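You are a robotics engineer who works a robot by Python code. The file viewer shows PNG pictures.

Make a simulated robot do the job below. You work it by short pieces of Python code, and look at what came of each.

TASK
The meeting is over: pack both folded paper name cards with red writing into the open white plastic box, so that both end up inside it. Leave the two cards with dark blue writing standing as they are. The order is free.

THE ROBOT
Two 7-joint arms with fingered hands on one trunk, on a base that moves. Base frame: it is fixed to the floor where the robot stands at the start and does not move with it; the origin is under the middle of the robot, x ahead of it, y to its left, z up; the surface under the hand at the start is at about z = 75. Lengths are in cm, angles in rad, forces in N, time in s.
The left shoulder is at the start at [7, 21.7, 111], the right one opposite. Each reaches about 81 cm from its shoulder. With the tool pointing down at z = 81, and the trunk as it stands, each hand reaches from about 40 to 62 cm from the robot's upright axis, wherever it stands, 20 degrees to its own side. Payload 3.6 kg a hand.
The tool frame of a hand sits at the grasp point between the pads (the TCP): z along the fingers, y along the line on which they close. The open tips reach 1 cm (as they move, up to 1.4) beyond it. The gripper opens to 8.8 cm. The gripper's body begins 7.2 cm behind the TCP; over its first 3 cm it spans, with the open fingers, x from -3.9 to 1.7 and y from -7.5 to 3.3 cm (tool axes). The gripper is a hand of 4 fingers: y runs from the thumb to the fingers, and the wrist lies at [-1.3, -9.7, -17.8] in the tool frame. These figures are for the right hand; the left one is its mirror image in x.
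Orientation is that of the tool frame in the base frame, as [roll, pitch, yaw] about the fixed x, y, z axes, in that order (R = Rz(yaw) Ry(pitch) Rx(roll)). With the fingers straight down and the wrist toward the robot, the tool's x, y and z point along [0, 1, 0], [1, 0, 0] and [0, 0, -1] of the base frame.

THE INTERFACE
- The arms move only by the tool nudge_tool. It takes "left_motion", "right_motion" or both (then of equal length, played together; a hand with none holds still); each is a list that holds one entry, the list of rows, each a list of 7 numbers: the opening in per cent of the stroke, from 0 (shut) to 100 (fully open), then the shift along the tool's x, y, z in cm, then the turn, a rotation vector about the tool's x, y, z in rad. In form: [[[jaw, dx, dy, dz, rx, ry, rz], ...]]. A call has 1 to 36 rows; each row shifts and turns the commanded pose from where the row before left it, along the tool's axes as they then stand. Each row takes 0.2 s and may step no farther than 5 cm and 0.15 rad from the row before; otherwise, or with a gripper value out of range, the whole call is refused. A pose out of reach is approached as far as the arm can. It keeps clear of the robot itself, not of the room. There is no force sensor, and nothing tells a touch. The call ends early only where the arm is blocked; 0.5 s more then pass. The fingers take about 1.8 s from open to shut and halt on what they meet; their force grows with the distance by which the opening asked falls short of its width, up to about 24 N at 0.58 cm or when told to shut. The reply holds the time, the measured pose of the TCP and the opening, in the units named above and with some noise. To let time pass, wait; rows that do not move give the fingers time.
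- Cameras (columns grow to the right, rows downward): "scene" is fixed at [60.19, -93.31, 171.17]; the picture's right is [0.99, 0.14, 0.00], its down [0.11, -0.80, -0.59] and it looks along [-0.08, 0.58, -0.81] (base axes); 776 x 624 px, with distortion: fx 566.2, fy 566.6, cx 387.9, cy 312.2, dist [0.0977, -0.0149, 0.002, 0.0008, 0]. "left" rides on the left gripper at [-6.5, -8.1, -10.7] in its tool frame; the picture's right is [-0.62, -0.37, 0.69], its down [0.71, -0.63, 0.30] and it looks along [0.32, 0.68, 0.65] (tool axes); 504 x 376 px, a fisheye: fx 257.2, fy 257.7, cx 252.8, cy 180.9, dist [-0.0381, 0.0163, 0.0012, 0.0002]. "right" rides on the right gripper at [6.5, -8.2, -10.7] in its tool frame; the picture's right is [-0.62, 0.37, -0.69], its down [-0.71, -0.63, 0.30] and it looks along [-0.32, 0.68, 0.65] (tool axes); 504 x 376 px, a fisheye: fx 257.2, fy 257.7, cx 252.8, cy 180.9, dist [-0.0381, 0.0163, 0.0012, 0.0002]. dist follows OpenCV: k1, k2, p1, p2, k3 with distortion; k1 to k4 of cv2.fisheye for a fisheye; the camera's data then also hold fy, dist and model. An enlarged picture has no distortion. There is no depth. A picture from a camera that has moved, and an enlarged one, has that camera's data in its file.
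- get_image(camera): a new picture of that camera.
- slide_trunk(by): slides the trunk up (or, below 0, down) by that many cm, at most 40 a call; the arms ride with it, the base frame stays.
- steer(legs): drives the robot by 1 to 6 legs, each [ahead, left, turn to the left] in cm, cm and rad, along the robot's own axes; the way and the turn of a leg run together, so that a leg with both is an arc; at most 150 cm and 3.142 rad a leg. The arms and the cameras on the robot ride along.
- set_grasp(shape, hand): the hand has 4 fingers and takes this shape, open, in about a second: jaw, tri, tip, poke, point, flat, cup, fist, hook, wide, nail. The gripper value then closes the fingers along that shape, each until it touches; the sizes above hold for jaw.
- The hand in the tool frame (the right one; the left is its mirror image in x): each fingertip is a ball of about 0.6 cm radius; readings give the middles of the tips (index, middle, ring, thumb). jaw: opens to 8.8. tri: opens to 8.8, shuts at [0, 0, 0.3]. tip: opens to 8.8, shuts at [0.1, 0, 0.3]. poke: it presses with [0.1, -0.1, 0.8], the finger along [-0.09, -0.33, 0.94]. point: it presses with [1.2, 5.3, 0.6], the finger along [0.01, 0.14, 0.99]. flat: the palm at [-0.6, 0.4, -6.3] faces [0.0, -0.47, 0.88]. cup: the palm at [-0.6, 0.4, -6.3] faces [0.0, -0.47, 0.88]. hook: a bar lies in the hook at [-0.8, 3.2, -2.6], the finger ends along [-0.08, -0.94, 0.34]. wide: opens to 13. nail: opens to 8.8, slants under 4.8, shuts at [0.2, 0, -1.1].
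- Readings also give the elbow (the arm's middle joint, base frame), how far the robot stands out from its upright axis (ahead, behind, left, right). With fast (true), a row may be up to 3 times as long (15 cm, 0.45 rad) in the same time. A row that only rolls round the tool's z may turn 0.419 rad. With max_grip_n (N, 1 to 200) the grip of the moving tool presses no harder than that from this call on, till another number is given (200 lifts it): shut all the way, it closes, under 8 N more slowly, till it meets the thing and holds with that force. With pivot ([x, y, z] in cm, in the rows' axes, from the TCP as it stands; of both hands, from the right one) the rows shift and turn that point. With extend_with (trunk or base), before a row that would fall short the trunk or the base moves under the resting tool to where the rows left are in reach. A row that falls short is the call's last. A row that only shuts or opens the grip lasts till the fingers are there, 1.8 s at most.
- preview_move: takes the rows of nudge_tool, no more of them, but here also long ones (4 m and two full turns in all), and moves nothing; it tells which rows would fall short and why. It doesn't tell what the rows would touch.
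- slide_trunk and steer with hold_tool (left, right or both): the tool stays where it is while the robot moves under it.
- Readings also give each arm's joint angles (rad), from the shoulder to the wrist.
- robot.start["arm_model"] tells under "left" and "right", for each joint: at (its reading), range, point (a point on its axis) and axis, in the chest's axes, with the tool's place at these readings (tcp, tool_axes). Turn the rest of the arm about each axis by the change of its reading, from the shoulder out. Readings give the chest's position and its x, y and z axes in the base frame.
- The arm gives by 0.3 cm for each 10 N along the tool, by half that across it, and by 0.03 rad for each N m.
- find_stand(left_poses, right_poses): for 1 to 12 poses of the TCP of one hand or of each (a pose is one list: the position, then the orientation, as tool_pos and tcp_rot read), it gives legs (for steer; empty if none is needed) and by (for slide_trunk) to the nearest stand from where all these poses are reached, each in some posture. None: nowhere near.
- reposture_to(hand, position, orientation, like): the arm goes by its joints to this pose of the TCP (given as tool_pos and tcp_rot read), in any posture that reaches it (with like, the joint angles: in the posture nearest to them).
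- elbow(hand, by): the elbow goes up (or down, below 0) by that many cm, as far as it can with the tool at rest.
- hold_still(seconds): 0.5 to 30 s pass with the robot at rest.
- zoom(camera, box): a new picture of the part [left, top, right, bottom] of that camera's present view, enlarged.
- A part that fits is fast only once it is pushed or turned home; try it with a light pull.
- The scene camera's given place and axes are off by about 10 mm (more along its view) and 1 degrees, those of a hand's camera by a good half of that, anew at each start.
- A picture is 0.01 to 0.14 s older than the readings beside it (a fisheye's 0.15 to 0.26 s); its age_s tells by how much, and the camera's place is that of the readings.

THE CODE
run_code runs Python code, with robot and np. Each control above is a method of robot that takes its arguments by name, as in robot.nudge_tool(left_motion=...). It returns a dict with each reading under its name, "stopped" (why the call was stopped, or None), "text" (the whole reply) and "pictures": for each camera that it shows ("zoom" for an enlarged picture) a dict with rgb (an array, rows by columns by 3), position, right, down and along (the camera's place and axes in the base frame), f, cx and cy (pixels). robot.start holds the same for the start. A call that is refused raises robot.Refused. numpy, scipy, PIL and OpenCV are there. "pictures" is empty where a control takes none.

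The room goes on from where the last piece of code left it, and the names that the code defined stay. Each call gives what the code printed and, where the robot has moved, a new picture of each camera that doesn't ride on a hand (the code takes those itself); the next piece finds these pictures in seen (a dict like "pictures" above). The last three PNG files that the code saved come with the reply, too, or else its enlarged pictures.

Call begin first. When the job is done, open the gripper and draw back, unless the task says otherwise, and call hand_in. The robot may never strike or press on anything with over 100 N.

Request:
begin()

```text
The code runs in /workdir/runs/start0.
time: 0.0
left_tool_pos: [52.32, -8.98, 117.74]
left_tcp_rot: [3.141, 0.0, 1.569]
left_width: 8.75
left_shape: jaw
left_fingertips: [[-0.5, 4.9, 0.23], [0.9, 4.97, 0.25], [2.31, 4.99, -0.01], [-0.02, -4.97, 0.06]]
left_joint angles: [2.143, 0.072, -1.532, 1.234, -1.651, 1.578, -1.979]
left_elbow: [30.55, 21.21, 126.23]
right_tool_pos: [35.3, -36.19, 112.18]
right_tcp_rot: [3.141, 0.002, 1.571]
right_width: 8.78
right_shape: jaw
right_fingertips: [[0.48, 4.97, 0.31], [-0.92, 4.99, 0.25], [-2.34, 5.1, 0.03], [0.04, -5.03, 0.06]]
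right_joint angles: [0.997, 2.222, -0.487, 2.267, 2.032, -1.161, 0.326]
right_elbow: [-4.85, -44.65, 121.55]
trunk travel left (down, up): [-60.0, 34.0]
robot x, y, heading: [0.15, -0.12, -0.002]
stands out: [58.8, 32.5, 37.3, 52.0]
chest position: [0.08, 0.06, 111.09]
chest axes: [[1.0, 0.0, 0.0], [0.0, 1.0, 0.0], [0.0, 0.0, 1.0]]
at 0 s; pictures: scene
```

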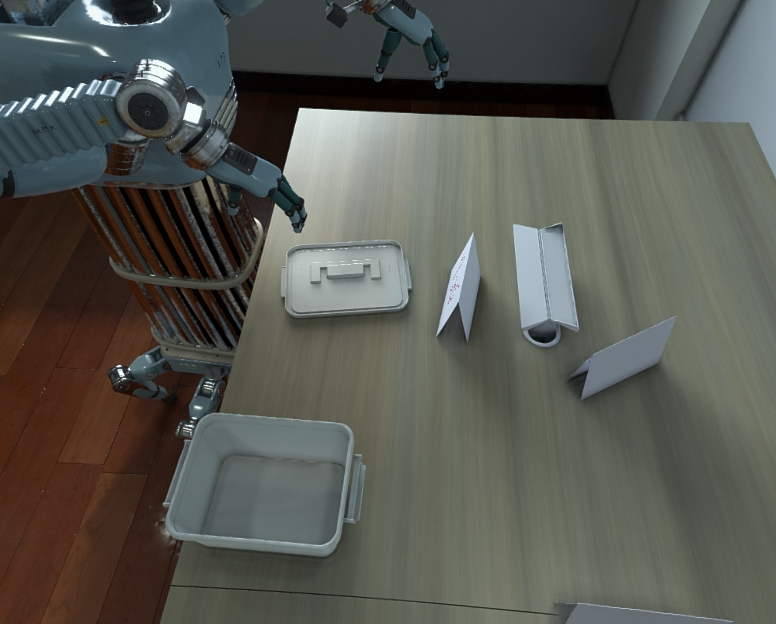

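```python
from PIL import Image
import os, time
print(robot.start.keys())
print(robot.start['arm_model'])
def save(p,name):
    Image.fromarray(np.asarray(p['rgb']).astype(np.uint8)).save(name)
r=robot.zoom(camera='scene',box=[400,200,700,420])
print(r['pictures'].keys(), {k:v for k,v in r['pictures']['zoom'].items() if k!='rgb'})
save(r['pictures']['zoom'],'z1.png')
for c in ['left','right']:
    r=robot.get_image(camera=c)
    p=r['pictures'][c]; print({k:v for k,v in p.items() if k!='rgb'})
    save(p,c+'.png')
```

```text
dict_keys(['stopped', 'text', 'time', 'left_tool_pos', 'left_tcp_rot', 'left_width', 'left_shape', 'left_fingertips', 'left_joint angles', 'left_elbow', 'right_tool_pos', 'right_tcp_rot', 'right_width', 'right_shape', 'right_fingertips', 'right_joint angles', 'right_elbow', 'trunk travel left (down, up)', 'robot x, y, heading', 'stands out', 'chest position', 'chest axes', 'pictures', 'arm_model'])
{'left': {'at': [2.14257, 0.07069, -1.53222, 1.23465, -1.65091, 1.57813, -1.97938], 'range': [[-1.15192, 2.96706], [-0.40143, 2.56563], [-2.56563, 2.56563], [0.03491, 2.51327], [-2.86234, 2.86234], [-2.00713, 2.00713], [-3.00197, 3.00197]], 'point': [[7.0, 14.92, 0.0], [7.0, 21.72, 0.0], [13.98, 22.31, 4.49], [30.37, 20.77, 15.17], [35.87, 12.45, 19.12], [42.74, -7.7, 24.49], [46.05, -7.7, 20.09]], 'axis': [[0.0, -1.0, 0.0], [-0.5411, 0.0, 0.8409], [-0.8388, -0.0707, -0.5398], [0.543, -0.0385, -0.8388], [-0.313, 0.9177, -0.2448], [0.7332, 0.3973, 0.5519], [-0.6014, 0.0001, 0.799]], 'slides': [False, False, False, False, False, False, False], 'tcp': [52.42, -8.96, 6.7], 'tool_axes': [[0.0001, 1.0, 0.0], [1.0, -0.0001, -0.0005], [-0.0005, 0.0, -1.0]]}, 'right': {'at': [0.99746, 2.22093, -0.48607, 2.26736, 2.03104, -1.16064, 0.32603], 'range': [[-1.15192, 2.96706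], [-0.40143, 2.56563], [-2.56563, 2.56563], [0.03491, 2.51327], [-2.86234, 2.86234], [-2.00713, 2.00713], [-3.00197, 3.00197]], 'point': [[7.0, -14.92, 0.0], [7.0, -21.72, 0.0], [2.77, -28.34, 2.73], [-4.79, -44.61, 10.68], [5.21, -43.88, 14.54], [25.7, -37.43, 19.02], [29.01, -37.43, 14.63]], 'axis': [[0.0, -1.0, 0.0], [-0.5425, 0.0, -0.8401], [-0.5085, -0.796, 0.3284], [-0.3377, 0.5352, 0.7742], [0.9338, 0.2937, 0.2043], [0.2558, -0.9473, 0.1927], [0.6017, 0.0, -0.7987]], 'slides': [False, False, False, False, False, False, False], 'tcp': [35.39, -36.17, 1.24], 'tool_axes': [[0.0, 1.0, 0.0], [1.0, 0.0, -0.0001], [-0.0001, 0.0, -1.0]]}}
dict_keys(['zoom']) {'position': array([ 60.19, -93.31, 171.17]), 'right': array([0.9902, 0.1399, 0.    ]), 'down': array([ 0.113 , -0.8001, -0.5891]), 'along': array([-0.0824,  0.5833, -0.8081]), 'f': 1506.9, 'cx': -32.0, 'cy': 320.2, 'age_s': 0.101}
{'position': array([ 44.28, -15.53, 128.3 ]), 'right': array([-0.3691, -0.6202, -0.6922]), 'down': array([-0.6307,  0.7142, -0.3036]), 'along': array([ 0.6826,  0.3245, -0.6547]), 'f': 257.2, 'cx': 252.8, 'cy': 180.9, 'fy': 257.7, 'dist': array([-0.0381,  0.0163,  0.0012,  0.0002]), 'model': 'fisheye', 'age_s': 0.176}
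{'position': array([ 27.16, -29.71, 123.1 ]), 'right': array([ 0.3694, -0.6191,  0.693 ]), 'down': array([-0.6291, -0.7154, -0.3037]), 'along': array([ 0.6839, -0.3238, -0.6537]), 'f': 257.2, 'cx': 252.8, 'cy': 180.9, 'fy': 257.7, 'dist': array([-0.0381,  0.0163,  0.0012,  0.0002]), 'model': 'fisheye', 'age_s': 0.23}
at 0 s; pictures: z1.png, left.png, right.png
```

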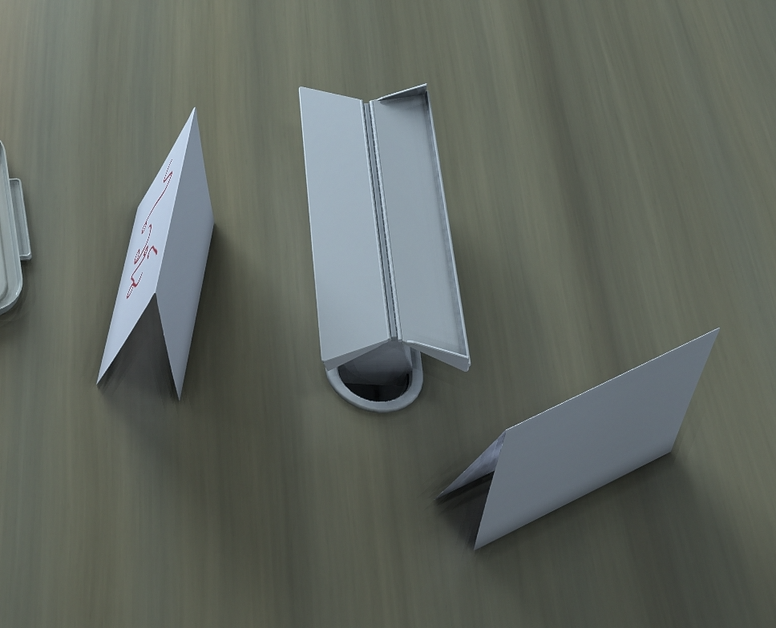

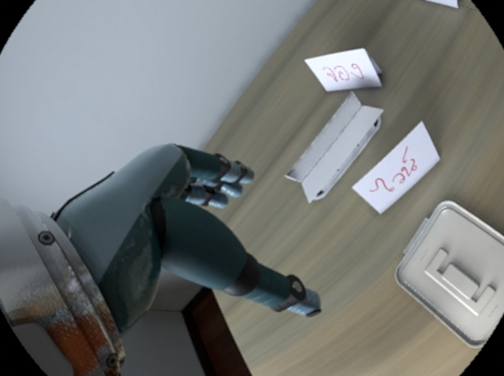

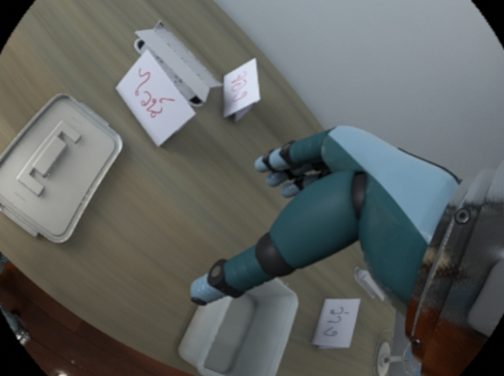

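```python
P={}
r=robot.zoom(camera='left',box=[280,20,470,230]); P['lz']=r['pictures']['zoom']; save(P['lz'],'z1.png')
r=robot.zoom(camera='right',box=[100,10,290,160]); P['rz']=r['pictures']['zoom']; save(P['rz'],'z2.png')
r=robot.zoom(camera='right',box=[170,230,420,376]); P['rz2']=r['pictures']['zoom']; save(P['rz2'],'z3.png')
for k in P: print(k,P[k]['rgb'].shape,{a:v for a,v in P[k].items() if a!='rgb'})
```

```text
lz (504, 504, 3) {'position': array([ 44.28, -15.53, 128.3 ]), 'right': array([-0.3691, -0.6202, -0.6922]), 'down': array([-0.6307,  0.7142, -0.3036]), 'along': array([ 0.6826,  0.3245, -0.6547]), 'f': 368.5, 'cx': -39.9, 'cy': 403.5, 'age_s': 0.176}
rz (504, 504, 3) {'position': array([ 27.16, -29.71, 123.1 ]), 'right': array([ 0.3694, -0.6191,  0.693 ]), 'down': array([-0.6291, -0.7154, -0.3037]), 'along': array([ 0.6839, -0.3238, -0.6537]), 'f': 489.1, 'cx': 418.1, 'cy': 505.3, 'age_s': 0.23}
rz2 (504, 504, 3) {'position': array([ 27.16, -29.71, 123.1 ]), 'right': array([ 0.3694, -0.6191,  0.693 ]), 'down': array([-0.6291, -0.7154, -0.3037]), 'along': array([ 0.6839, -0.3238, -0.6537]), 'f': 337.7, 'cx': 146.6, 'cy': 10.8, 'age_s': 0.23}
at 0 s; pictures: z1.png, z2.png, z3.png
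```

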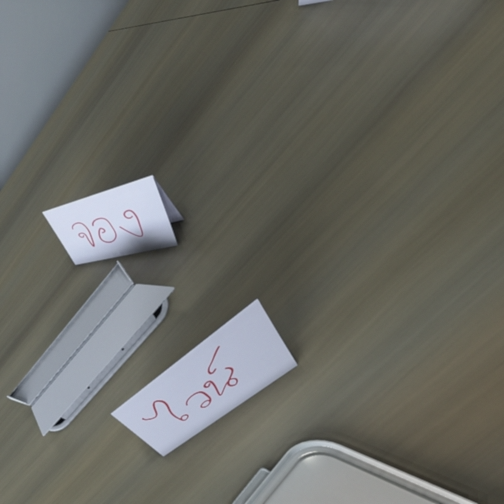

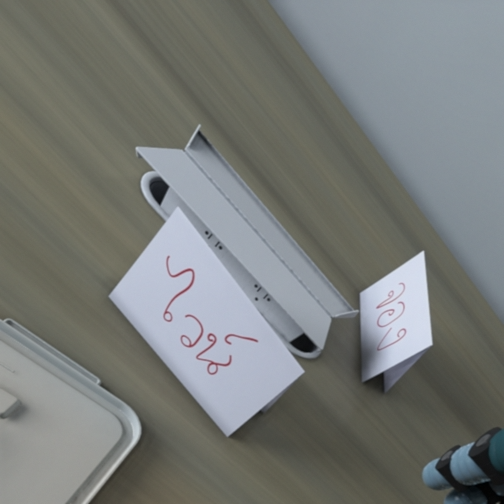

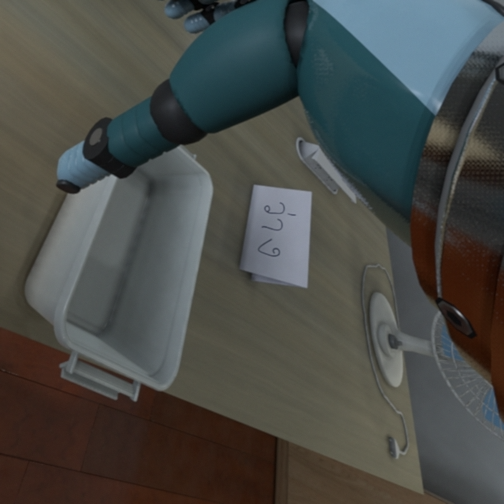

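```python
import cv2
from scipy.spatial.transform import Rotation as Rot
def ray(p,uv):
    u,v=uv
    if 'dist' in p and p.get('dist') is not None:
        K=np.array([[p['f'],0,p['cx']],[0,p.get('fy',p['f']),p['cy']],[0,0,1.]])
        pts=np.array([[[u,v]]],float)
        if p.get('model')=='fisheye':
            x,y=cv2.fisheye.undistortPoints(pts,K,np.array(p['dist'],float).reshape(4,1))[0,0]
        else:
            x,y=cv2.undistortPoints(pts,K,np.array(p['dist'],float))[0,0]
    else:
        x=(u-p['cx'])/p['f']; y=(v-p['cy'])/p['f']
    d=x*np.array(p['right'])+y*np.array(p['down'])+np.array(p['along'])
    return np.array(p['position'],float), d/np.linalg.norm(d)
def onz(p,uv,z):
    o,d=ray(p,uv); return o+d*(z-o[2])/d[2]
def tri(*obs):
    A=np.zeros((3,3)); b=np.zeros(3); R=[]
    for p,uv in obs:
        o,d=ray(p,uv); M=np.eye(3)-np.outer(d,d); A+=M; b+=M@o; R.append((o,M))
    X=np.linalg.solve(A,b)
    return X.round(2), [round(float(np.linalg.norm(M@(X-o))),2) for o,M in R]
def proj(p,X):
    X=np.atleast_2d(np.array(X,float))-np.array(p['position'])
    C=np.stack([X@np.array(p['right']),X@np.array(p['down']),X@np.array(p['along'])],1)
    if p.get('dist') is not None:
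        K=np.array([[p['f'],0,p['cx']],[0,p.get('fy',p['f']),p['cy']],[0,0,1.]])
        if p.get('model')=='fisheye':
            return cv2.fisheye.projectPoints(C.reshape(-1,1,3),np.zeros(3),np.zeros(3),K,np.array(p['dist'],float).reshape(4,1))[0].reshape(-1,2)
        return cv2.projectPoints(C,np.zeros(3),np.zeros(3),K,np.array(p['dist'],float))[0].reshape(-1,2)
    return np.stack([p['f']*C[:,0]/C[:,2]+p['cx'],p['f']*C[:,1]/C[:,2]+p['cy']],1)
r=robot.zoom(camera='scene',box=[400,200,700,420]); P['sz']=r['pictures']['zoom']
S,L,R_=P['sz'],P['lz'],P['rz']
pts={'A ridge+y':[(S,(194,106)),(L,(111,413)),(R_,(178,207))],
'A ridge-y':[(S,(156,291)),(L,(257,299)),(R_,(304,372))],
'A front+y':[(S,(137,208)),(L,(164,456)),(R_,(108,296))],
'A front-y':[(S,(97,385)),(L,(297,365)),(R_,(228,436))],
'B ridge far':[(S,(719,327)),(L,(43,212)),(R_,(424,250))],
'B ridge near':[(S,(506,430)),(L,(153,176)),(R_,(433,345))],
'B front near':[(S,(435,499)),(L,(177,245)),(R_,(362,382))],
'B back near':[(S,(475,549)),(L,(183,220)),(R_,(385,392))],
}
for k,v in pts.items(): print(k,tri(*v), tri(*v[1:]))
for uv in [(179,401),(214,224),(97,385),(673,451),(475,549),(435,499)]: print(uv,onz(S,uv,75).round(1))
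r=robot.zoom(camera='scene',box=[140,390,400,590]); P['sb']=r['pictures']['zoom']; save(P['sb'],'z1.png')
r=robot.zoom(camera='scene',box=[476,424,776,624]); P['sc']=r['pictures']['zoom']; save(P['sc'],'z2.png')
print(robot.start['pictures']['scene'].keys())
```

```text
A ridge+y (array([ 65.83, -11.61,  88.33]), [0.3, 0.25, 0.38]) (array([ 66.32, -11.53,  87.53]), [0.22, 0.22])
A ridge-y (array([ 64.3 , -28.98,  87.95]), [0.05, 0.18, 0.16]) (array([ 64.56, -29.05,  87.61]), [0.14, 0.14])
A front+y (array([ 62.76, -11.36,  75.92]), [0.11, 0.36, 0.32]) (array([ 63.21, -11.22,  75.09]), [0.29, 0.29])
A front-y (array([ 61.25, -28.82,  75.54]), [0.25, 0.29, 0.11]) (array([ 61.58, -28.83,  75.14]), [0.15, 0.15])
B ridge far (array([102.28, -26.77,  87.51]), [0.44, 0.4, 0.38]) (array([101.41, -26.83,  87.81]), [0.3, 0.3])
B ridge near (array([ 87.46, -37.01,  87.59]), [0.19, 0.18, 0.15]) (array([ 87.11, -36.98,  87.75]), [0.12, 0.12])
B front near (array([ 86.18, -35.17,  75.01]), [0.09, 0.28, 0.3]) (array([ 86.34, -35.25,  74.8 ]), [0.28, 0.28])
B back near (array([ 88.86, -38.79,  74.97]), [0.04, 0.23, 0.24]) (array([ 88.64, -38.73,  75.16]), [0.23, 0.23])
(179, 401) [ 67.3 -29.2  75. ]
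(214, 224) [ 69.2 -11.3  75. ]
(97, 385) [ 61.  -28.6  75. ]
(673, 451) [103.9 -28.5  75. ]
(475, 549) [ 88.9 -38.8  75. ]
(435, 499) [ 86.2 -35.1  75. ]
dict_keys(['position', 'right', 'down', 'along', 'f', 'cx', 'cy', 'fy', 'dist', 'model', 'age_s', 'rgb'])
at 0 s; pictures: z1.png, z2.png
```

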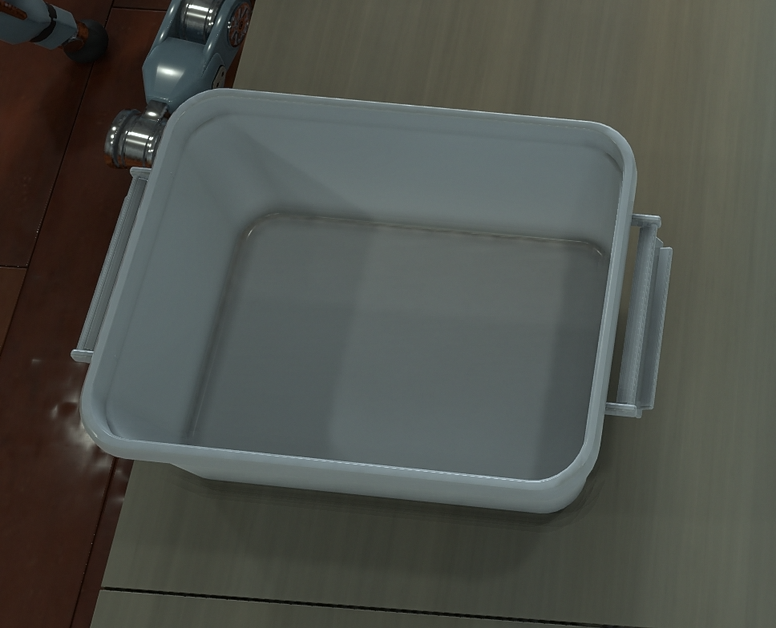

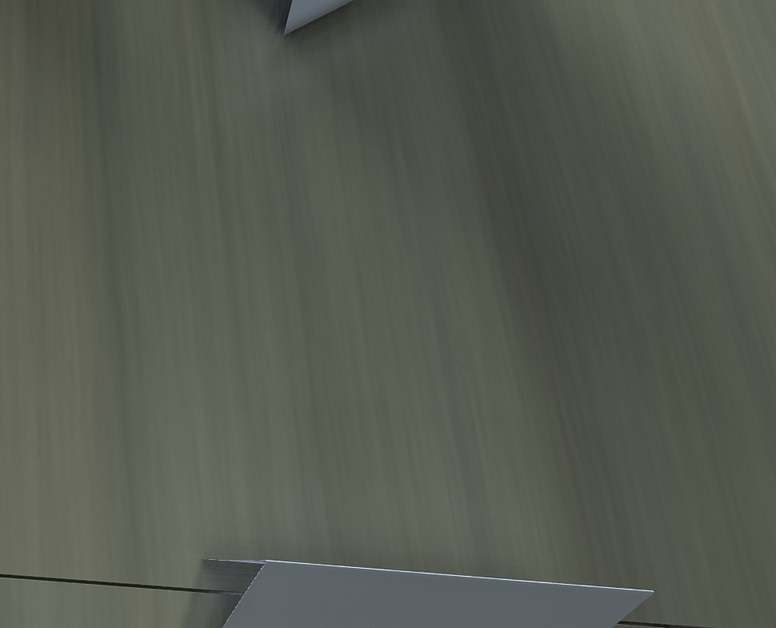

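```python
Sb,R2=P['sb'],P['rz2']
print(tri((Sb,(133,172)),(R2,(62,366))), tri((Sb,(73,355)),(R2,(137,392))))
print(tri((Sb,(90,432)),(R2,(165,385))), tri((Sb,(568,472)),(R2,(210,180))),tri((Sb,(192,98)),(R2,(62,338))))
for z in [84,86,88,90]:
    print(z,[onz(Sb,uv,z).round(1)[:2].tolist() for uv in [(180,87),(640,125),(585,484),(70,440)]])
print('floor',[onz(Sb,uv,75.5).round(1)[:2].tolist() for uv in [(250,210),(610,243),(190,440)]])
Sc=P['sc']
print('blue', [onz(Sc,uv,87.7).round(1) for uv in [(266,561),(654,592)]], onz(Sc,(203,559),75))
print('blue2',[onz(R2,uv,87.7).round(1) for uv in [(312,191),(307,287)]],[onz(R2,uv,75).round(1) for uv in [(254,184),(240,268)]])
s0=robot.start['pictures']['scene']
print('table',[onz(s0,uv,75).round(1) for uv in [(299,108),(750,123),(160,622),(172,585)]])
print('holder', tri((S,(299,87)),(L,(43,434)),(R_,(136,148))), tri((S,(427,84)),(L,(7,397)),(R_,(198,125))), tri((S,(470,360)),(L,(118,262)),(R_,(358,312))), tri((S,(322,360)),(L,(174,288))))
```

```text
(array([ 23.98, -60.66,  85.16]), [0.91, 0.91]) (array([ 24.92, -70.69,  86.26]), [0.98, 0.98])
(array([ 26.84, -74.23,  86.57]), [0.64, 0.64]) (array([ 49.88, -72.7 ,  87.02]), [0.76, 0.76]) (array([ 26.19, -57.2 ,  87.6 ]), [0.43, 0.43])
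84 [[23.4, -55.2], [49.1, -53.9], [49.7, -72.8], [24.3, -74.3]]
86 [[24.2, -56.1], [49.4, -54.8], [50.0, -73.2], [25.1, -74.7]]
88 [[25.1, -56.9], [49.6, -55.7], [50.2, -73.7], [26.0, -75.2]]
90 [[25.9, -57.8], [49.9, -56.6], [50.5, -74.2], [26.8, -75.6]]
floor [[26.4, -58.5], [47.6, -57.5], [27.2, -71.5]]
blue [array([ 82.5, -75.7,  87.7]), array([101.3, -74.4,  87.7])] [ 82.38528211 -73.41313813  75.        ]
blue2 [array([  66.5, -104.7,   87.7]), array([  48.5, -104. ,   87.7])] [array([  66.3, -102.2,   75. ]), array([  48.5, -101.9,   75. ])]
table [array([15.8, 42.8, 75. ]), array([136. ,  50.6,  75. ]), array([ 25.2, -83.9,  75. ]), array([ 25.1, -79.1,  75. ])]
holder (array([74.75, -1.51, 81.32]), [0.48, 0.42, 0.56]) (array([84.97, -0.48, 81.87]), [0.67, 0.38, 0.53]) (array([ 87.21, -27.38,  81.54]), [0.31, 0.22, 0.27]) (array([ 76.95, -28.26,  81.13]), [0.01, 0.01])
at 0 s; pictures: none, as the robot has not moved
```

```python
last=dict(robot.start)
def upd(r):
    for k,v in r.items():
        if k not in('pictures',): last[k]=v
    return r
def pose(h):
    return np.array(last[h+'_tool_pos'],float), Rot.from_euler('xyz',last[h+'_tcp_rot']).as_matrix()
def rows_to(p0,R0,p1,R1,jaw,step=3.0,astep=0.12,nmin=1):
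    rv=Rot.from_matrix(R0.T@R1).as_rotvec()
    n=int(max(nmin,np.ceil(np.linalg.norm(p1-p0)/step),np.ceil(np.linalg.norm(rv)/astep)))
    rows=[]; R=R0.copy(); d=(p1-p0)/n
    for i in range(n):
        rows.append([float(jaw)]+(R.T@d).tolist()+(rv/n).tolist())
        R=R@Rot.from_rotvec(rv/n).as_matrix()
    return rows
def show(h):
    print(h,np.round(last[h+'_tool_pos'],2),np.round(last[h+'_tcp_rot'],3),'w',last[h+'_width'],'q',last[h+'_joint angles'],'elbow',last[h+'_elbow'],'base',last['robot x, y, heading'],'chest',last['chest position'],'t',last['time'])
def move(h,p1,R1=None,jaw=100,step=3.0,astep=0.12,preview=False,**kw):
    p0,R0=pose(h)
    if R1 is None: R1=R0
    rows=rows_to(p0,R0,np.array(p1,float),R1,jaw,step,astep)
    if preview:
        r=robot.preview_move(**{h+'_motion':[rows[:36]]}); print(r['text']); return r
    for i in range(0,len(rows),36):
        r=upd(robot.nudge_tool(**{h+'_motion':[rows[i:i+36]]},**kw))
        if r['stopped']: print('STOPPED',r['stopped'], r['text']); break
    show(h); return r
def Ryz(y,z):
    z=np.array(z,float); z/=np.linalg.norm(z); y=np.array(y,float); y-=z*(y@z); y/=np.linalg.norm(y)
    return np.stack([np.cross(y,z),y,z],1)
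def eul(R): return Rot.from_matrix(R).as_euler('xyz').tolist()
def pic(c,name=None):
    r=robot.get_image(camera=c); p=r['pictures'][c]
    if name: save(p,name)
    return p
def zoom(c,box,name=None):
    r=robot.zoom(camera=c,box=[int(b) for b in box]); p=r['pictures']['zoom']
    if name: save(p,name)
    return p
z=zoom('scene',[60,150,340,460],'z1.png')
print(onz(s0,(262,235),75),onz(s0,(262,235),70),onz(s0,(262,235),65), onz(s0,(120,380),8), onz(s0,(190,430),8))
```

```text
[18.36110305 -6.03219104 75.        ] [16.18636576 -1.49450731 70.        ] [14.01162848  3.04317643 65.        ] [-38.09019258 -14.2112169    8.        ] [-10.1424975  -28.01055119   8.        ]
at 0 s; pictures: z1.png
```

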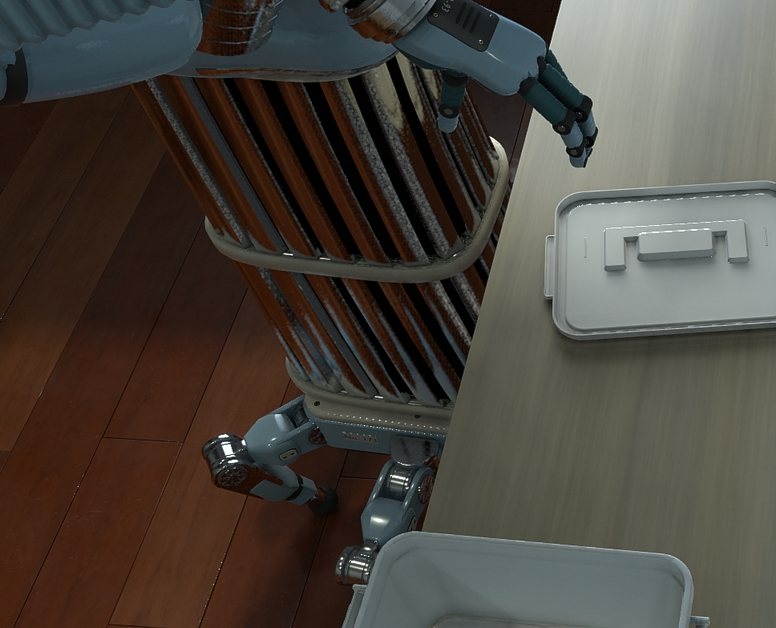

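```python
for zz in [55,60,65,70,75]:
    print(zz,[onz(z,uv,zz).round(1)[:2].tolist() for uv in [(207,225),(260,262),(420,275),(470,258),(506,170),(500,145)]])
Rbox=Ryz([0.06,-1,0],[0,0,-1])
move('right',[35,-48,110],Rbox,preview=True)
move('right',[35,-48,110],Rbox)
robot.hold_still(seconds=0.5)
P['b1']=pic('right','right.png')
```

```text
55 [[-27.1, -2.8], [-17.7, -7.9], [3.5, -7.1], [9.1, -3.5], [9.5, 12.5], [7.4, 17.1]]
60 [[-23.4, -6.7], [-14.3, -11.6], [6.0, -10.8], [11.3, -7.3], [11.7, 7.9], [9.6, 12.3]]
65 [[-19.6, -10.6], [-11.0, -15.3], [8.4, -14.5], [13.5, -11.2], [13.9, 3.4], [11.9, 7.6]]
70 [[-15.9, -14.5], [-7.6, -18.9], [10.9, -18.2], [15.7, -15.1], [16.0, -1.2], [14.2, 2.8]]
75 [[-12.1, -18.4], [-4.3, -22.6], [13.3, -21.9], [17.9, -18.9], [18.2, -5.7], [16.5, -1.9]]
every row is in reach
right fingertips at the last pose, as now bent (base frame): [[35.9, -52.8, 109.8], [34.5, -53.0, 109.7], [33.1, -53.1, 110.0], [34.8, -43.0, 109.9]]
right [ 35.06 -48.09 109.88] [-3.136e+00 -1.000e-03  6.000e-02] w 8.78 q [0.476, 2.332, -0.295, 2.094, 1.655, -1.576, 1.73] elbow [0.98, -42.53, 128.81] base [0.15, -0.12, -0.002] chest [0.13, 0.02, 111.12] t 3.0
at 4 s; pictures: scene, right.png
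```

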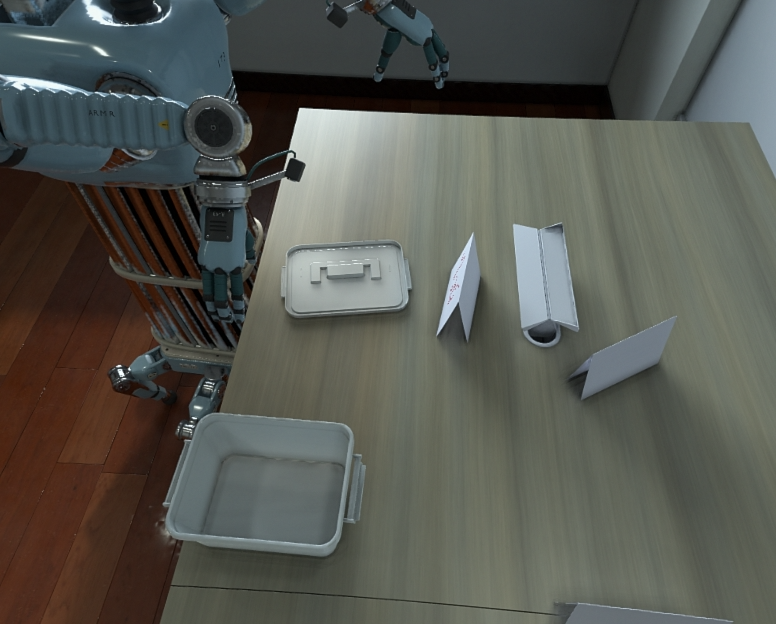

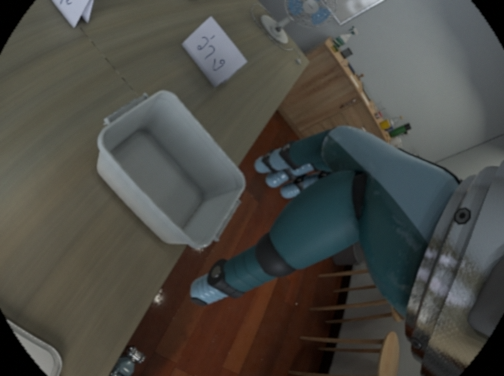

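```python
P['bz1']=zoom('right',[85,80,260,260],'z1.png')
move('right',[36,-66,106],Rbox)
robot.hold_still(seconds=0.5)
P['b2']=pic('right','right.png')
```

```text
right [ 35.86 -65.72 106.05] [ 3.14e+00 -2.00e-03  6.30e-02] w 8.78 q [0.426, 2.155, -0.555, 1.62, 1.464, -1.321, 1.36] elbow [2.97, -45.73, 124.92] base [0.15, -0.12, -0.002] chest [0.04, 0.11, 111.07] t 5.5
at 6 s; pictures: scene, z1.png, right.png
```

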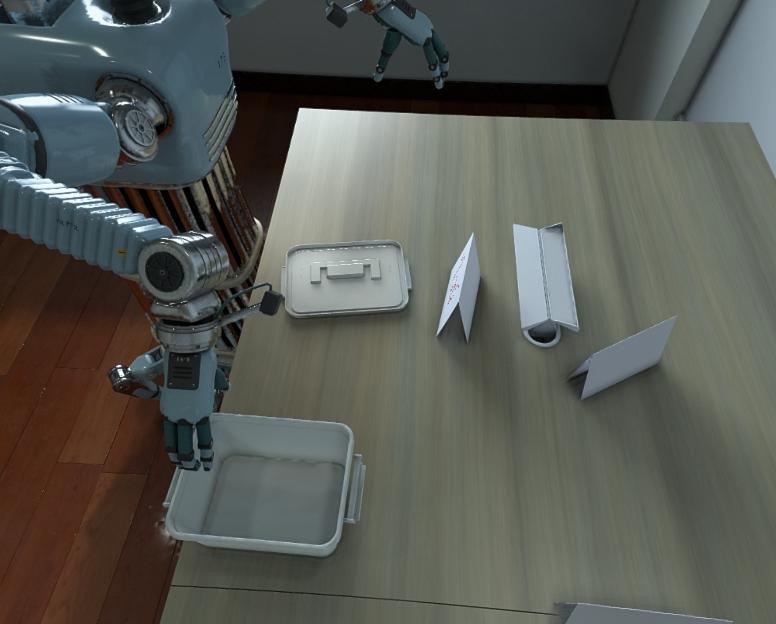

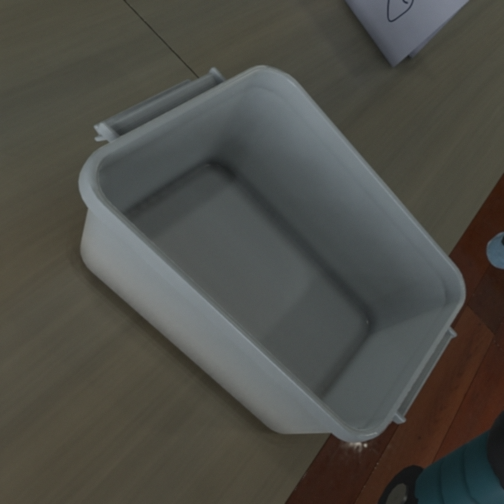

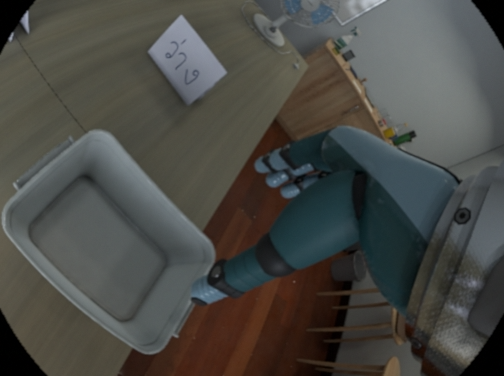

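```python
P['bz2']=zoom('right',[0,120,225,360],'z1.png')
print({k:v for k,v in P['bz2'].items() if k!='rgb'})
Image.fromarray(P['b2']['rgb'][110:370,0:240]).resize((960,1040),Image.BICUBIC).save('z2.png')
```

```text
{'position': array([ 41.84, -57.2 , 116.85]), 'right': array([-0.5968, -0.4045,  0.693 ]), 'down': array([-0.7521,  0.583 , -0.3074]), 'along': array([-0.2797, -0.7047, -0.6522]), 'f': 198.8, 'cx': 426.0, 'cy': 77.6, 'age_s': 0.235}
at 6 s; pictures: z1.png, z2.png
```

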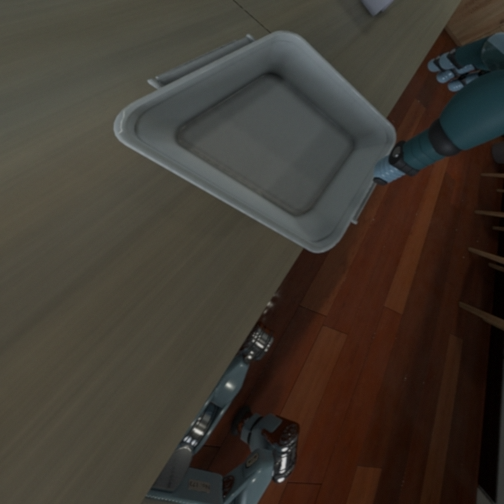

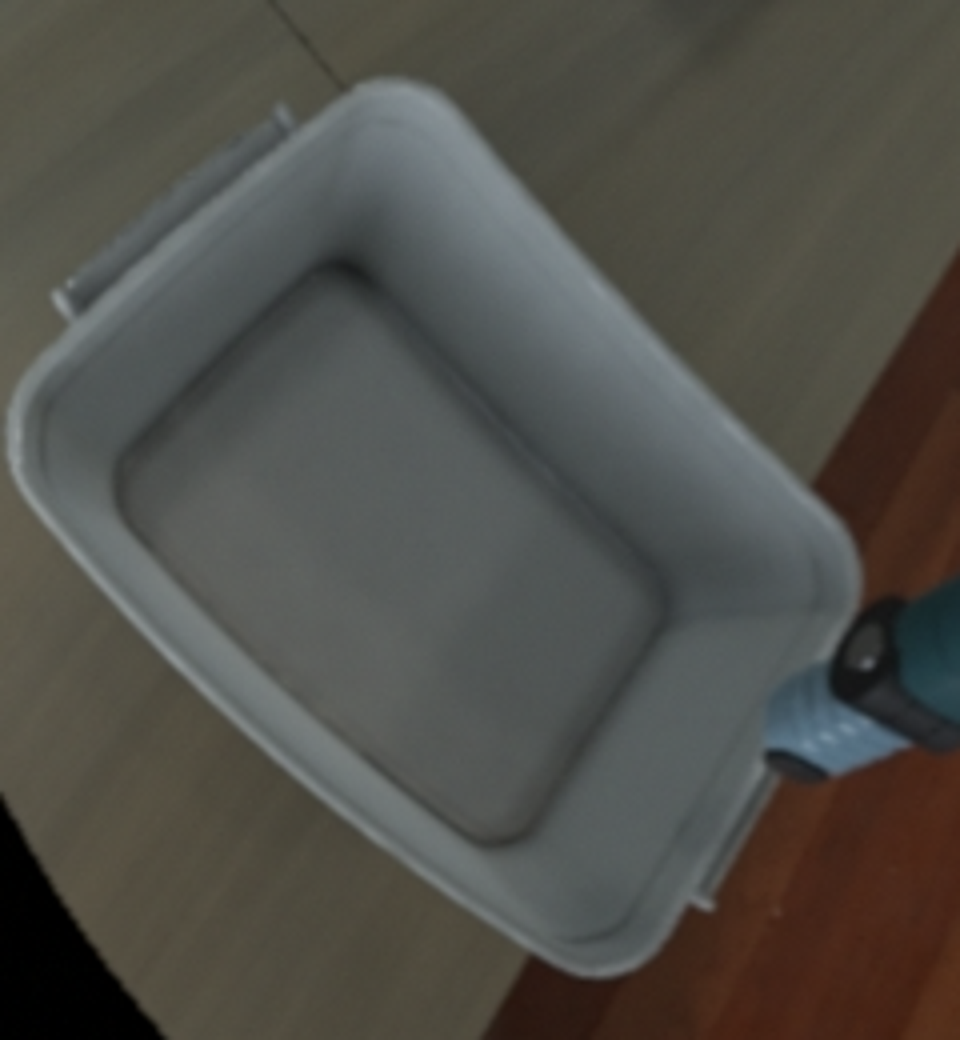

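```python
B1,B2=P['bz1'],P['bz2']
print('handle',tri((B1,(97,128)),(B2,(149,82))),tri((B1,(214,69)),(B2,(249,35))),tri((B1,(402,422)),(B2,(356,223))))
print('handle+scene',tri((B1,(97,128)),(B2,(149,82)),(Sb,(660,218))),tri((B1,(214,69)),(B2,(249,35)),(Sb,(640,415))),tri((B1,(402,422)),(B2,(356,223)),(Sb,(133,170))))
def ortho(p,z,x0,x1,y0,y1,s=15):
    xs=np.arange(x0,x1,1/s); ys=np.arange(y1,y0,-1/s)
    X,Y=np.meshgrid(xs,ys); uv=proj(p,np.stack([X.ravel(),Y.ravel(),np.full(X.size,z)],1)).astype(np.float32)
    im=cv2.remap(np.ascontiguousarray(p['rgb']).astype(np.uint8),uv[:,0].reshape(X.shape),uv[:,1].reshape(X.shape),cv2.INTER_LINEAR)
    return im
def grid(im,x0,x1,y0,y1,s=15,g=5):
    im=im.copy()
    for x in range(int(np.ceil(x0/g)*g),int(x1),g):
        u=int((x-x0)*s); cv2.line(im,(u,0),(u,im.shape[0]),(255,255,0),1); cv2.putText(im,str(x),(u+2,12),0,0.4,(255,255,0))
    for y in range(int(np.ceil(y0/g)*g),int(y1),g):
        v=int((y1-y)*s); cv2.line(im,(0,v),(im.shape[1],v),(255,255,0),1); cv2.putText(im,str(y),(2,v-2),0,0.4,(255,255,0))
    return im
ext=(20,56,-80,-51)
rows=[]
for zz in [87,88.5,90]:
    rows.append(np.hstack([grid(ortho(p,zz,*ext,s=12),*ext,s=12) for p in (B1,B2,Sb)]))
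Image.fromarray(np.vstack(rows)).save('z1.png')
Image.fromarray(np.hstack([grid(ortho(p,75.4,*ext,s=12),*ext,s=12) for p in (B1,B2,Sb)])).save('z2.png')
```

```text
handle (array([ 52.53, -59.76,  84.38]), [0.01, 0.01]) (array([ 52.95, -69.84,  84.44]), [0.01, 0.01]) (array([ 24.59, -60.99,  85.2 ]), [0.21, 0.21])
handle+scene (array([ 51.83, -59.46,  85.63]), [0.48, 0.34, 0.59]) (array([ 52.41, -69.4 ,  85.33]), [0.36, 0.24, 0.49]) (array([ 24.09, -60.99,  85.29]), [0.7, 0.27, 0.96])
at 6 s; pictures: z1.png, z2.png
```

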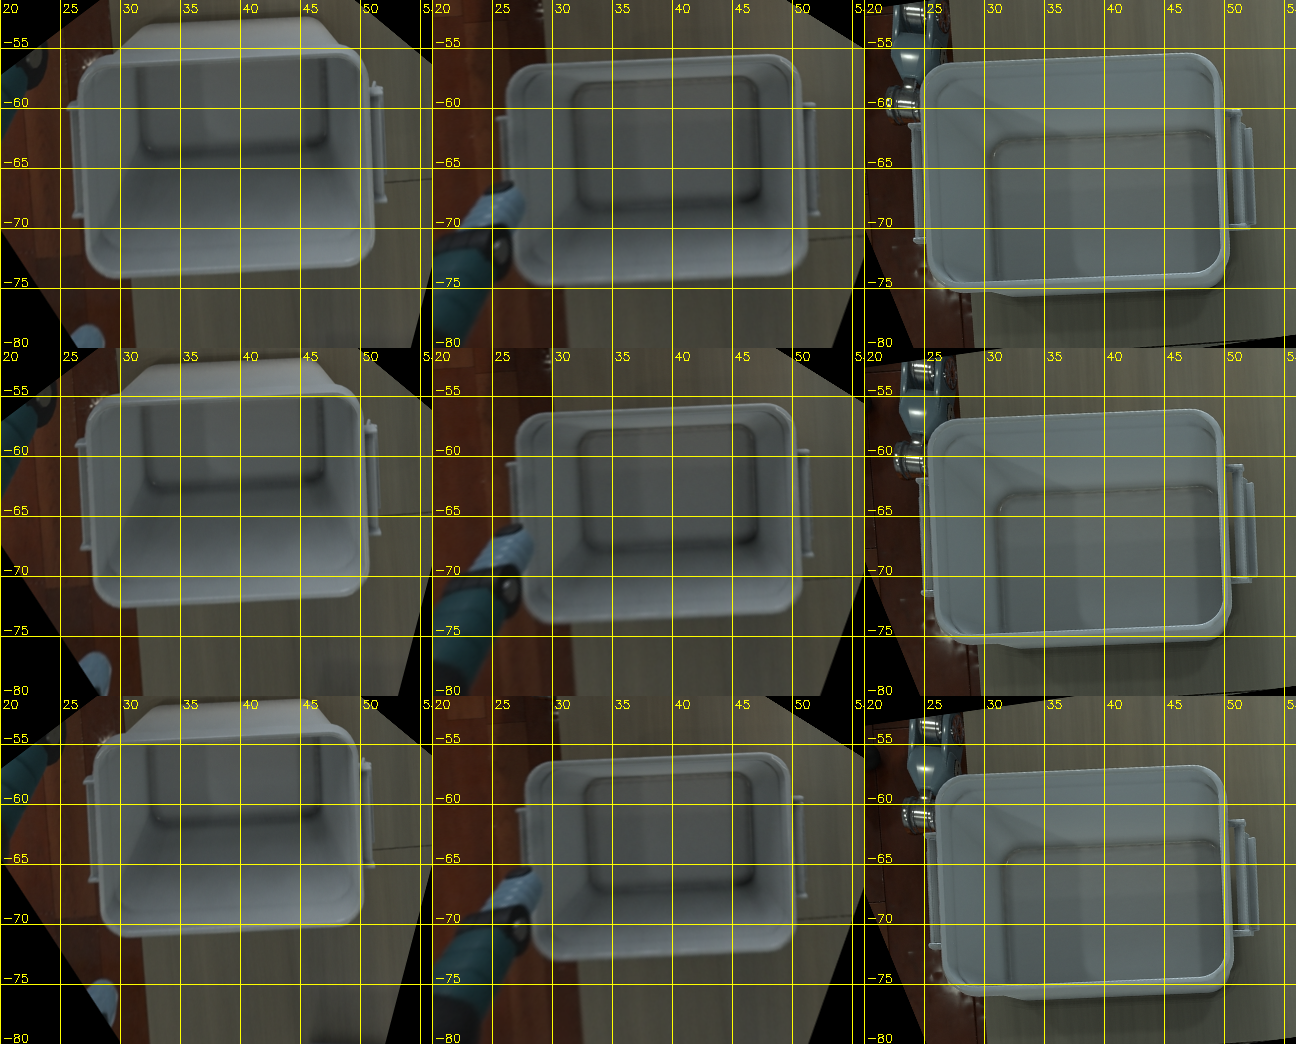

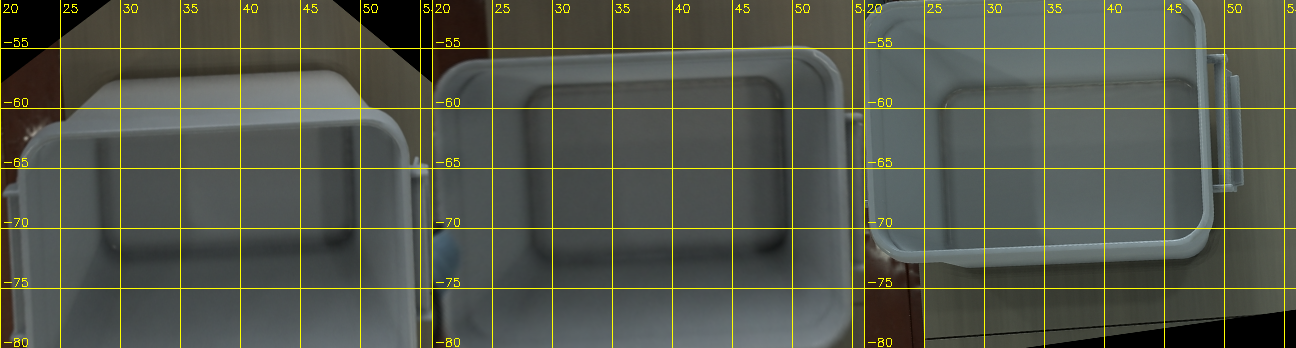

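```python
move('left',[38,28,114],preview=True)
move('left',[38,28,114])
RA=Ryz([0.996,-0.092,0],[0,0,-1])
move('right',[60,-20,102],RA,preview=True)
```

```text
every row is in reach
left fingertips at the last pose, as now bent (base frame): [[42.9, 27.4, 113.7], [43.0, 28.8, 113.6], [43.0, 30.2, 113.9], [33.0, 27.9, 113.8]]
left [ 38.    27.75 113.75] [3.141 0.    1.568] w 8.75 q [2.124, 1.524, -1.358, 2.286, -1.494, 1.665, -2.375] elbow [10.48, 49.38, 113.79] base [0.15, -0.12, -0.002] chest [0.13, 0.01, 111.11] t 9.4
every row is in reach
right fingertips at the last pose, as now bent (base frame): [[64.9, -20.0, 101.7], [64.9, -21.4, 101.6], [64.8, -22.8, 101.9], [55.0, -19.6, 101.8]]
at 9 s; pictures: scene
```

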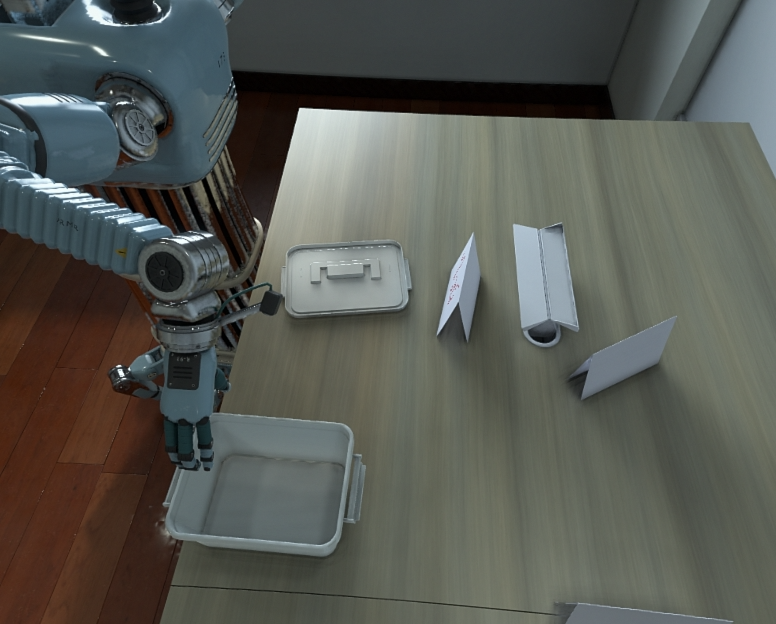

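```python
move('right',[60,-22,102],RA)
robot.hold_still(seconds=0.5)
P['a1']=pic('right'); P['az1']=zoom('right',[110,70,330,290],'z1.png')
move('right',[65.3,-20.3,93],RA,jaw=60)
upd(robot.hold_still(seconds=0.5)); show('right'); print(last['right_fingertips'])
P['a2']=pic('right'); P['az2']=zoom('right',[110,70,330,290],'z2.png')
P['sa']=zoom('scene',[350,130,560,350],'z3.png')
```

```text
right [ 59.9  -21.97 101.8 ] [-3.136  0.004  1.474] w 8.78 q [-0.742, 2.396, 0.737, 1.696, 1.597, -0.904, 0.969] elbow [23.22, -39.09, 125.65] base [0.15, -0.12, -0.002] chest [-0.15, -0.05, 111.05] t 13.4
right [ 65.71 -20.31  93.15] [3.138 0.    1.475] w 5.42 q [-1.054, 2.55, 0.791, 1.449, 1.496, -0.759, 1.026] elbow [29.61, -35.76, 121.31] base [0.15, -0.12, -0.002] chest [-0.09, 0.08, 111.09] t 15.9
right [ 65.72 -20.3   93.13] [3.138 0.    1.475] w 5.42 q [-1.054, 2.55, 0.791, 1.449, 1.496, -0.761, 1.028] elbow [29.61, -35.76, 121.31] base [0.15, -0.12, -0.002] chest [-0.07, 0.06, 111.09] t 16.4
[[0.51, 3.15, 0.38], [-0.97, 3.29, 0.29], [-2.28, 3.35, 0.02], [-0.03, -3.26, 0.29]]
at 16 s; pictures: scene, z1.png, z2.png, z3.png
```

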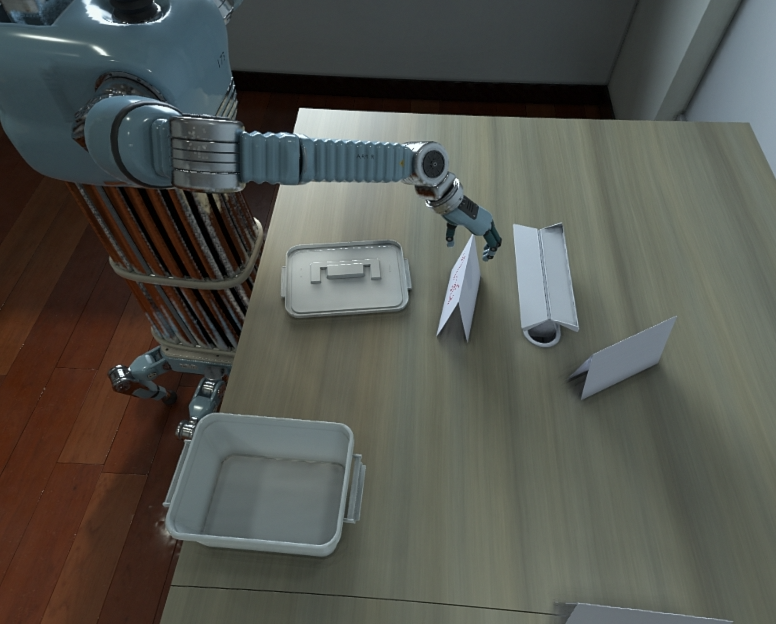

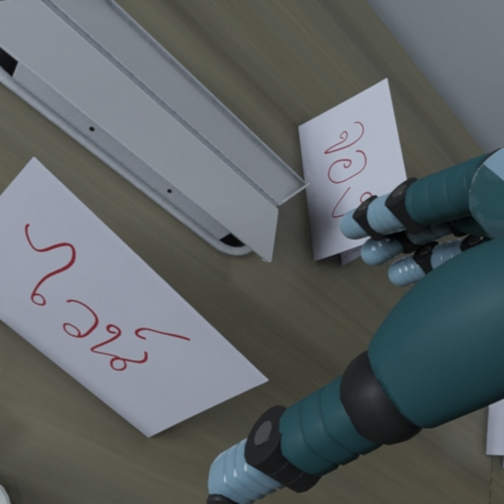

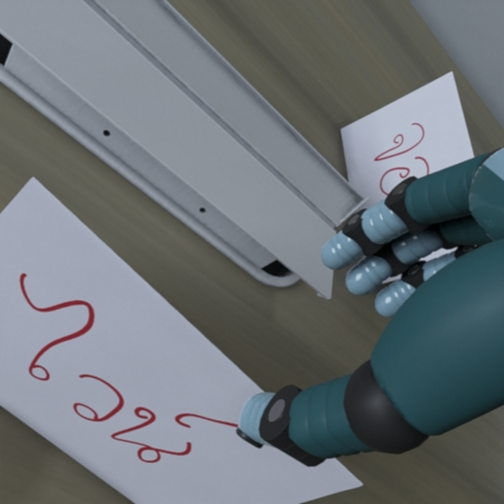

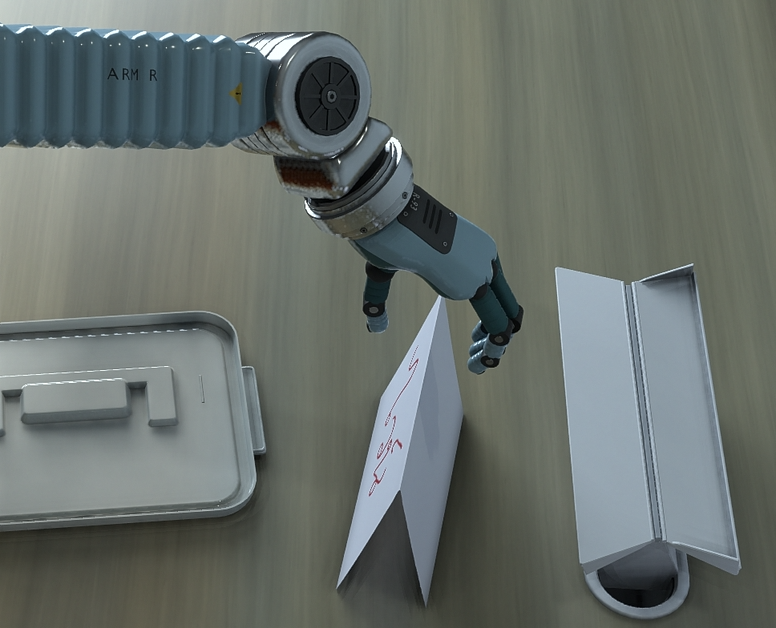

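```python
A1,A2,Sa=P['az1'],P['az2'],P['sa']
print('ridge+y',tri((A1,(34,156)),(A2,(33,177)),(R_,(178,207))), tri((A1,(34,156)),(A2,(33,177)),(L,(111,413)),(Sa,(441,296))))
print('ridge-y',tri((A1,(268,380)),(A2,(363,485)),(R_,(304,372))), tri((A1,(268,380)),(A2,(363,485)),(L,(257,299)),(Sa,(400,490))))
print('front-y',tri((A1,(148,437)),(R_,(228,436))),onz(A1,(148,437),75))
print('B far ridge',tri((A1,(387,78)),(A2,(452,71)),(R_,(424,250))),tri((A1,(387,78)),(A2,(452,71)),(L,(43,212)),(S,(719,327))))
print('B far front',onz(A1,(299,125),75),onz(A2,(341,128),75),'near front',onz(A1,(315,261),75),'near back',onz(A1,(342,265),75))
p,R=pose('right'); tips=p+np.array(last['right_fingertips'])@R.T
print('hand cam',proj(A2,tips).round(0)); print('scene',proj(Sa,tips).round(0))
print(onz(A2,(33,177),87.7),onz(A2,(363,485),87.7))
```

```text
ridge+y (array([ 67.54, -10.88,  86.34]), [0.06, 0.12, 0.13]) (array([ 66.24, -11.45,  88.23]), [0.28, 0.44, 0.33, 0.43])
ridge-y (array([ 65.23, -29.03,  87.13]), [0.01, 0.22, 0.22]) (array([ 64.73, -28.83,  87.74]), [0.26, 0.46, 0.33, 0.49])
front-y (array([ 61.91, -28.72,  74.54]), [0.02, 0.02]) [ 61.81225718 -28.57166104  75.        ]
B far ridge (array([102.53, -26.56,  87.16]), [0.03, 0.14, 0.14]) (array([102.45, -26.66,  87.41]), [0.21, 0.22, 0.54, 0.37])
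B far front [100.73946351 -24.62431112  75.        ] [100.79745984 -24.57277224  75.        ] near front [ 86.2757242  -34.92571141  75.        ] near back [ 88.83228037 -38.4598359   75.        ]
hand cam [[343. 267.]
 [371. 292.]
 [398. 314.]
 [270. 438.]]
scene [[489. 343.]
 [489. 360.]
 [487. 372.]
 [390. 332.]]
[ 66.92241449 -11.09341413  87.7       ] [ 65.17786268 -28.70686776  87.7       ]
at 16 s; pictures: none, as the robot has not moved
```

```python
move('right',[65.7,-20.2,85.2],RA,jaw=60,step=1.5)
upd(robot.hold_still(seconds=0.5)); show('right')
P['az3']=zoom('right',[90,90,340,340],'z2.png')
P['sa2']=zoom('scene',[380,170,560,350],'z3.png')
```

```text
right [ 65.39 -20.28  87.38] [3.139e+00 3.000e-03 1.486e+00] w 5.42 q [-1.159, 2.559, 0.764, 1.449, 1.361, -0.675, 1.141] elbow [29.96, -35.39, 118.96] base [0.15, -0.12, -0.002] chest [-0.06, 0.08, 111.13] t 18.5
right [ 65.39 -20.29  87.39] [3.139e+00 1.000e-03 1.486e+00] w 5.42 q [-1.159, 2.559, 0.764, 1.449, 1.363, -0.675, 1.14] elbow [29.96, -35.39, 118.96] base [0.15, -0.12, -0.002] chest [-0.04, 0.07, 111.13] t 19.0
at 19 s; pictures: scene, z2.png, z3.png
```

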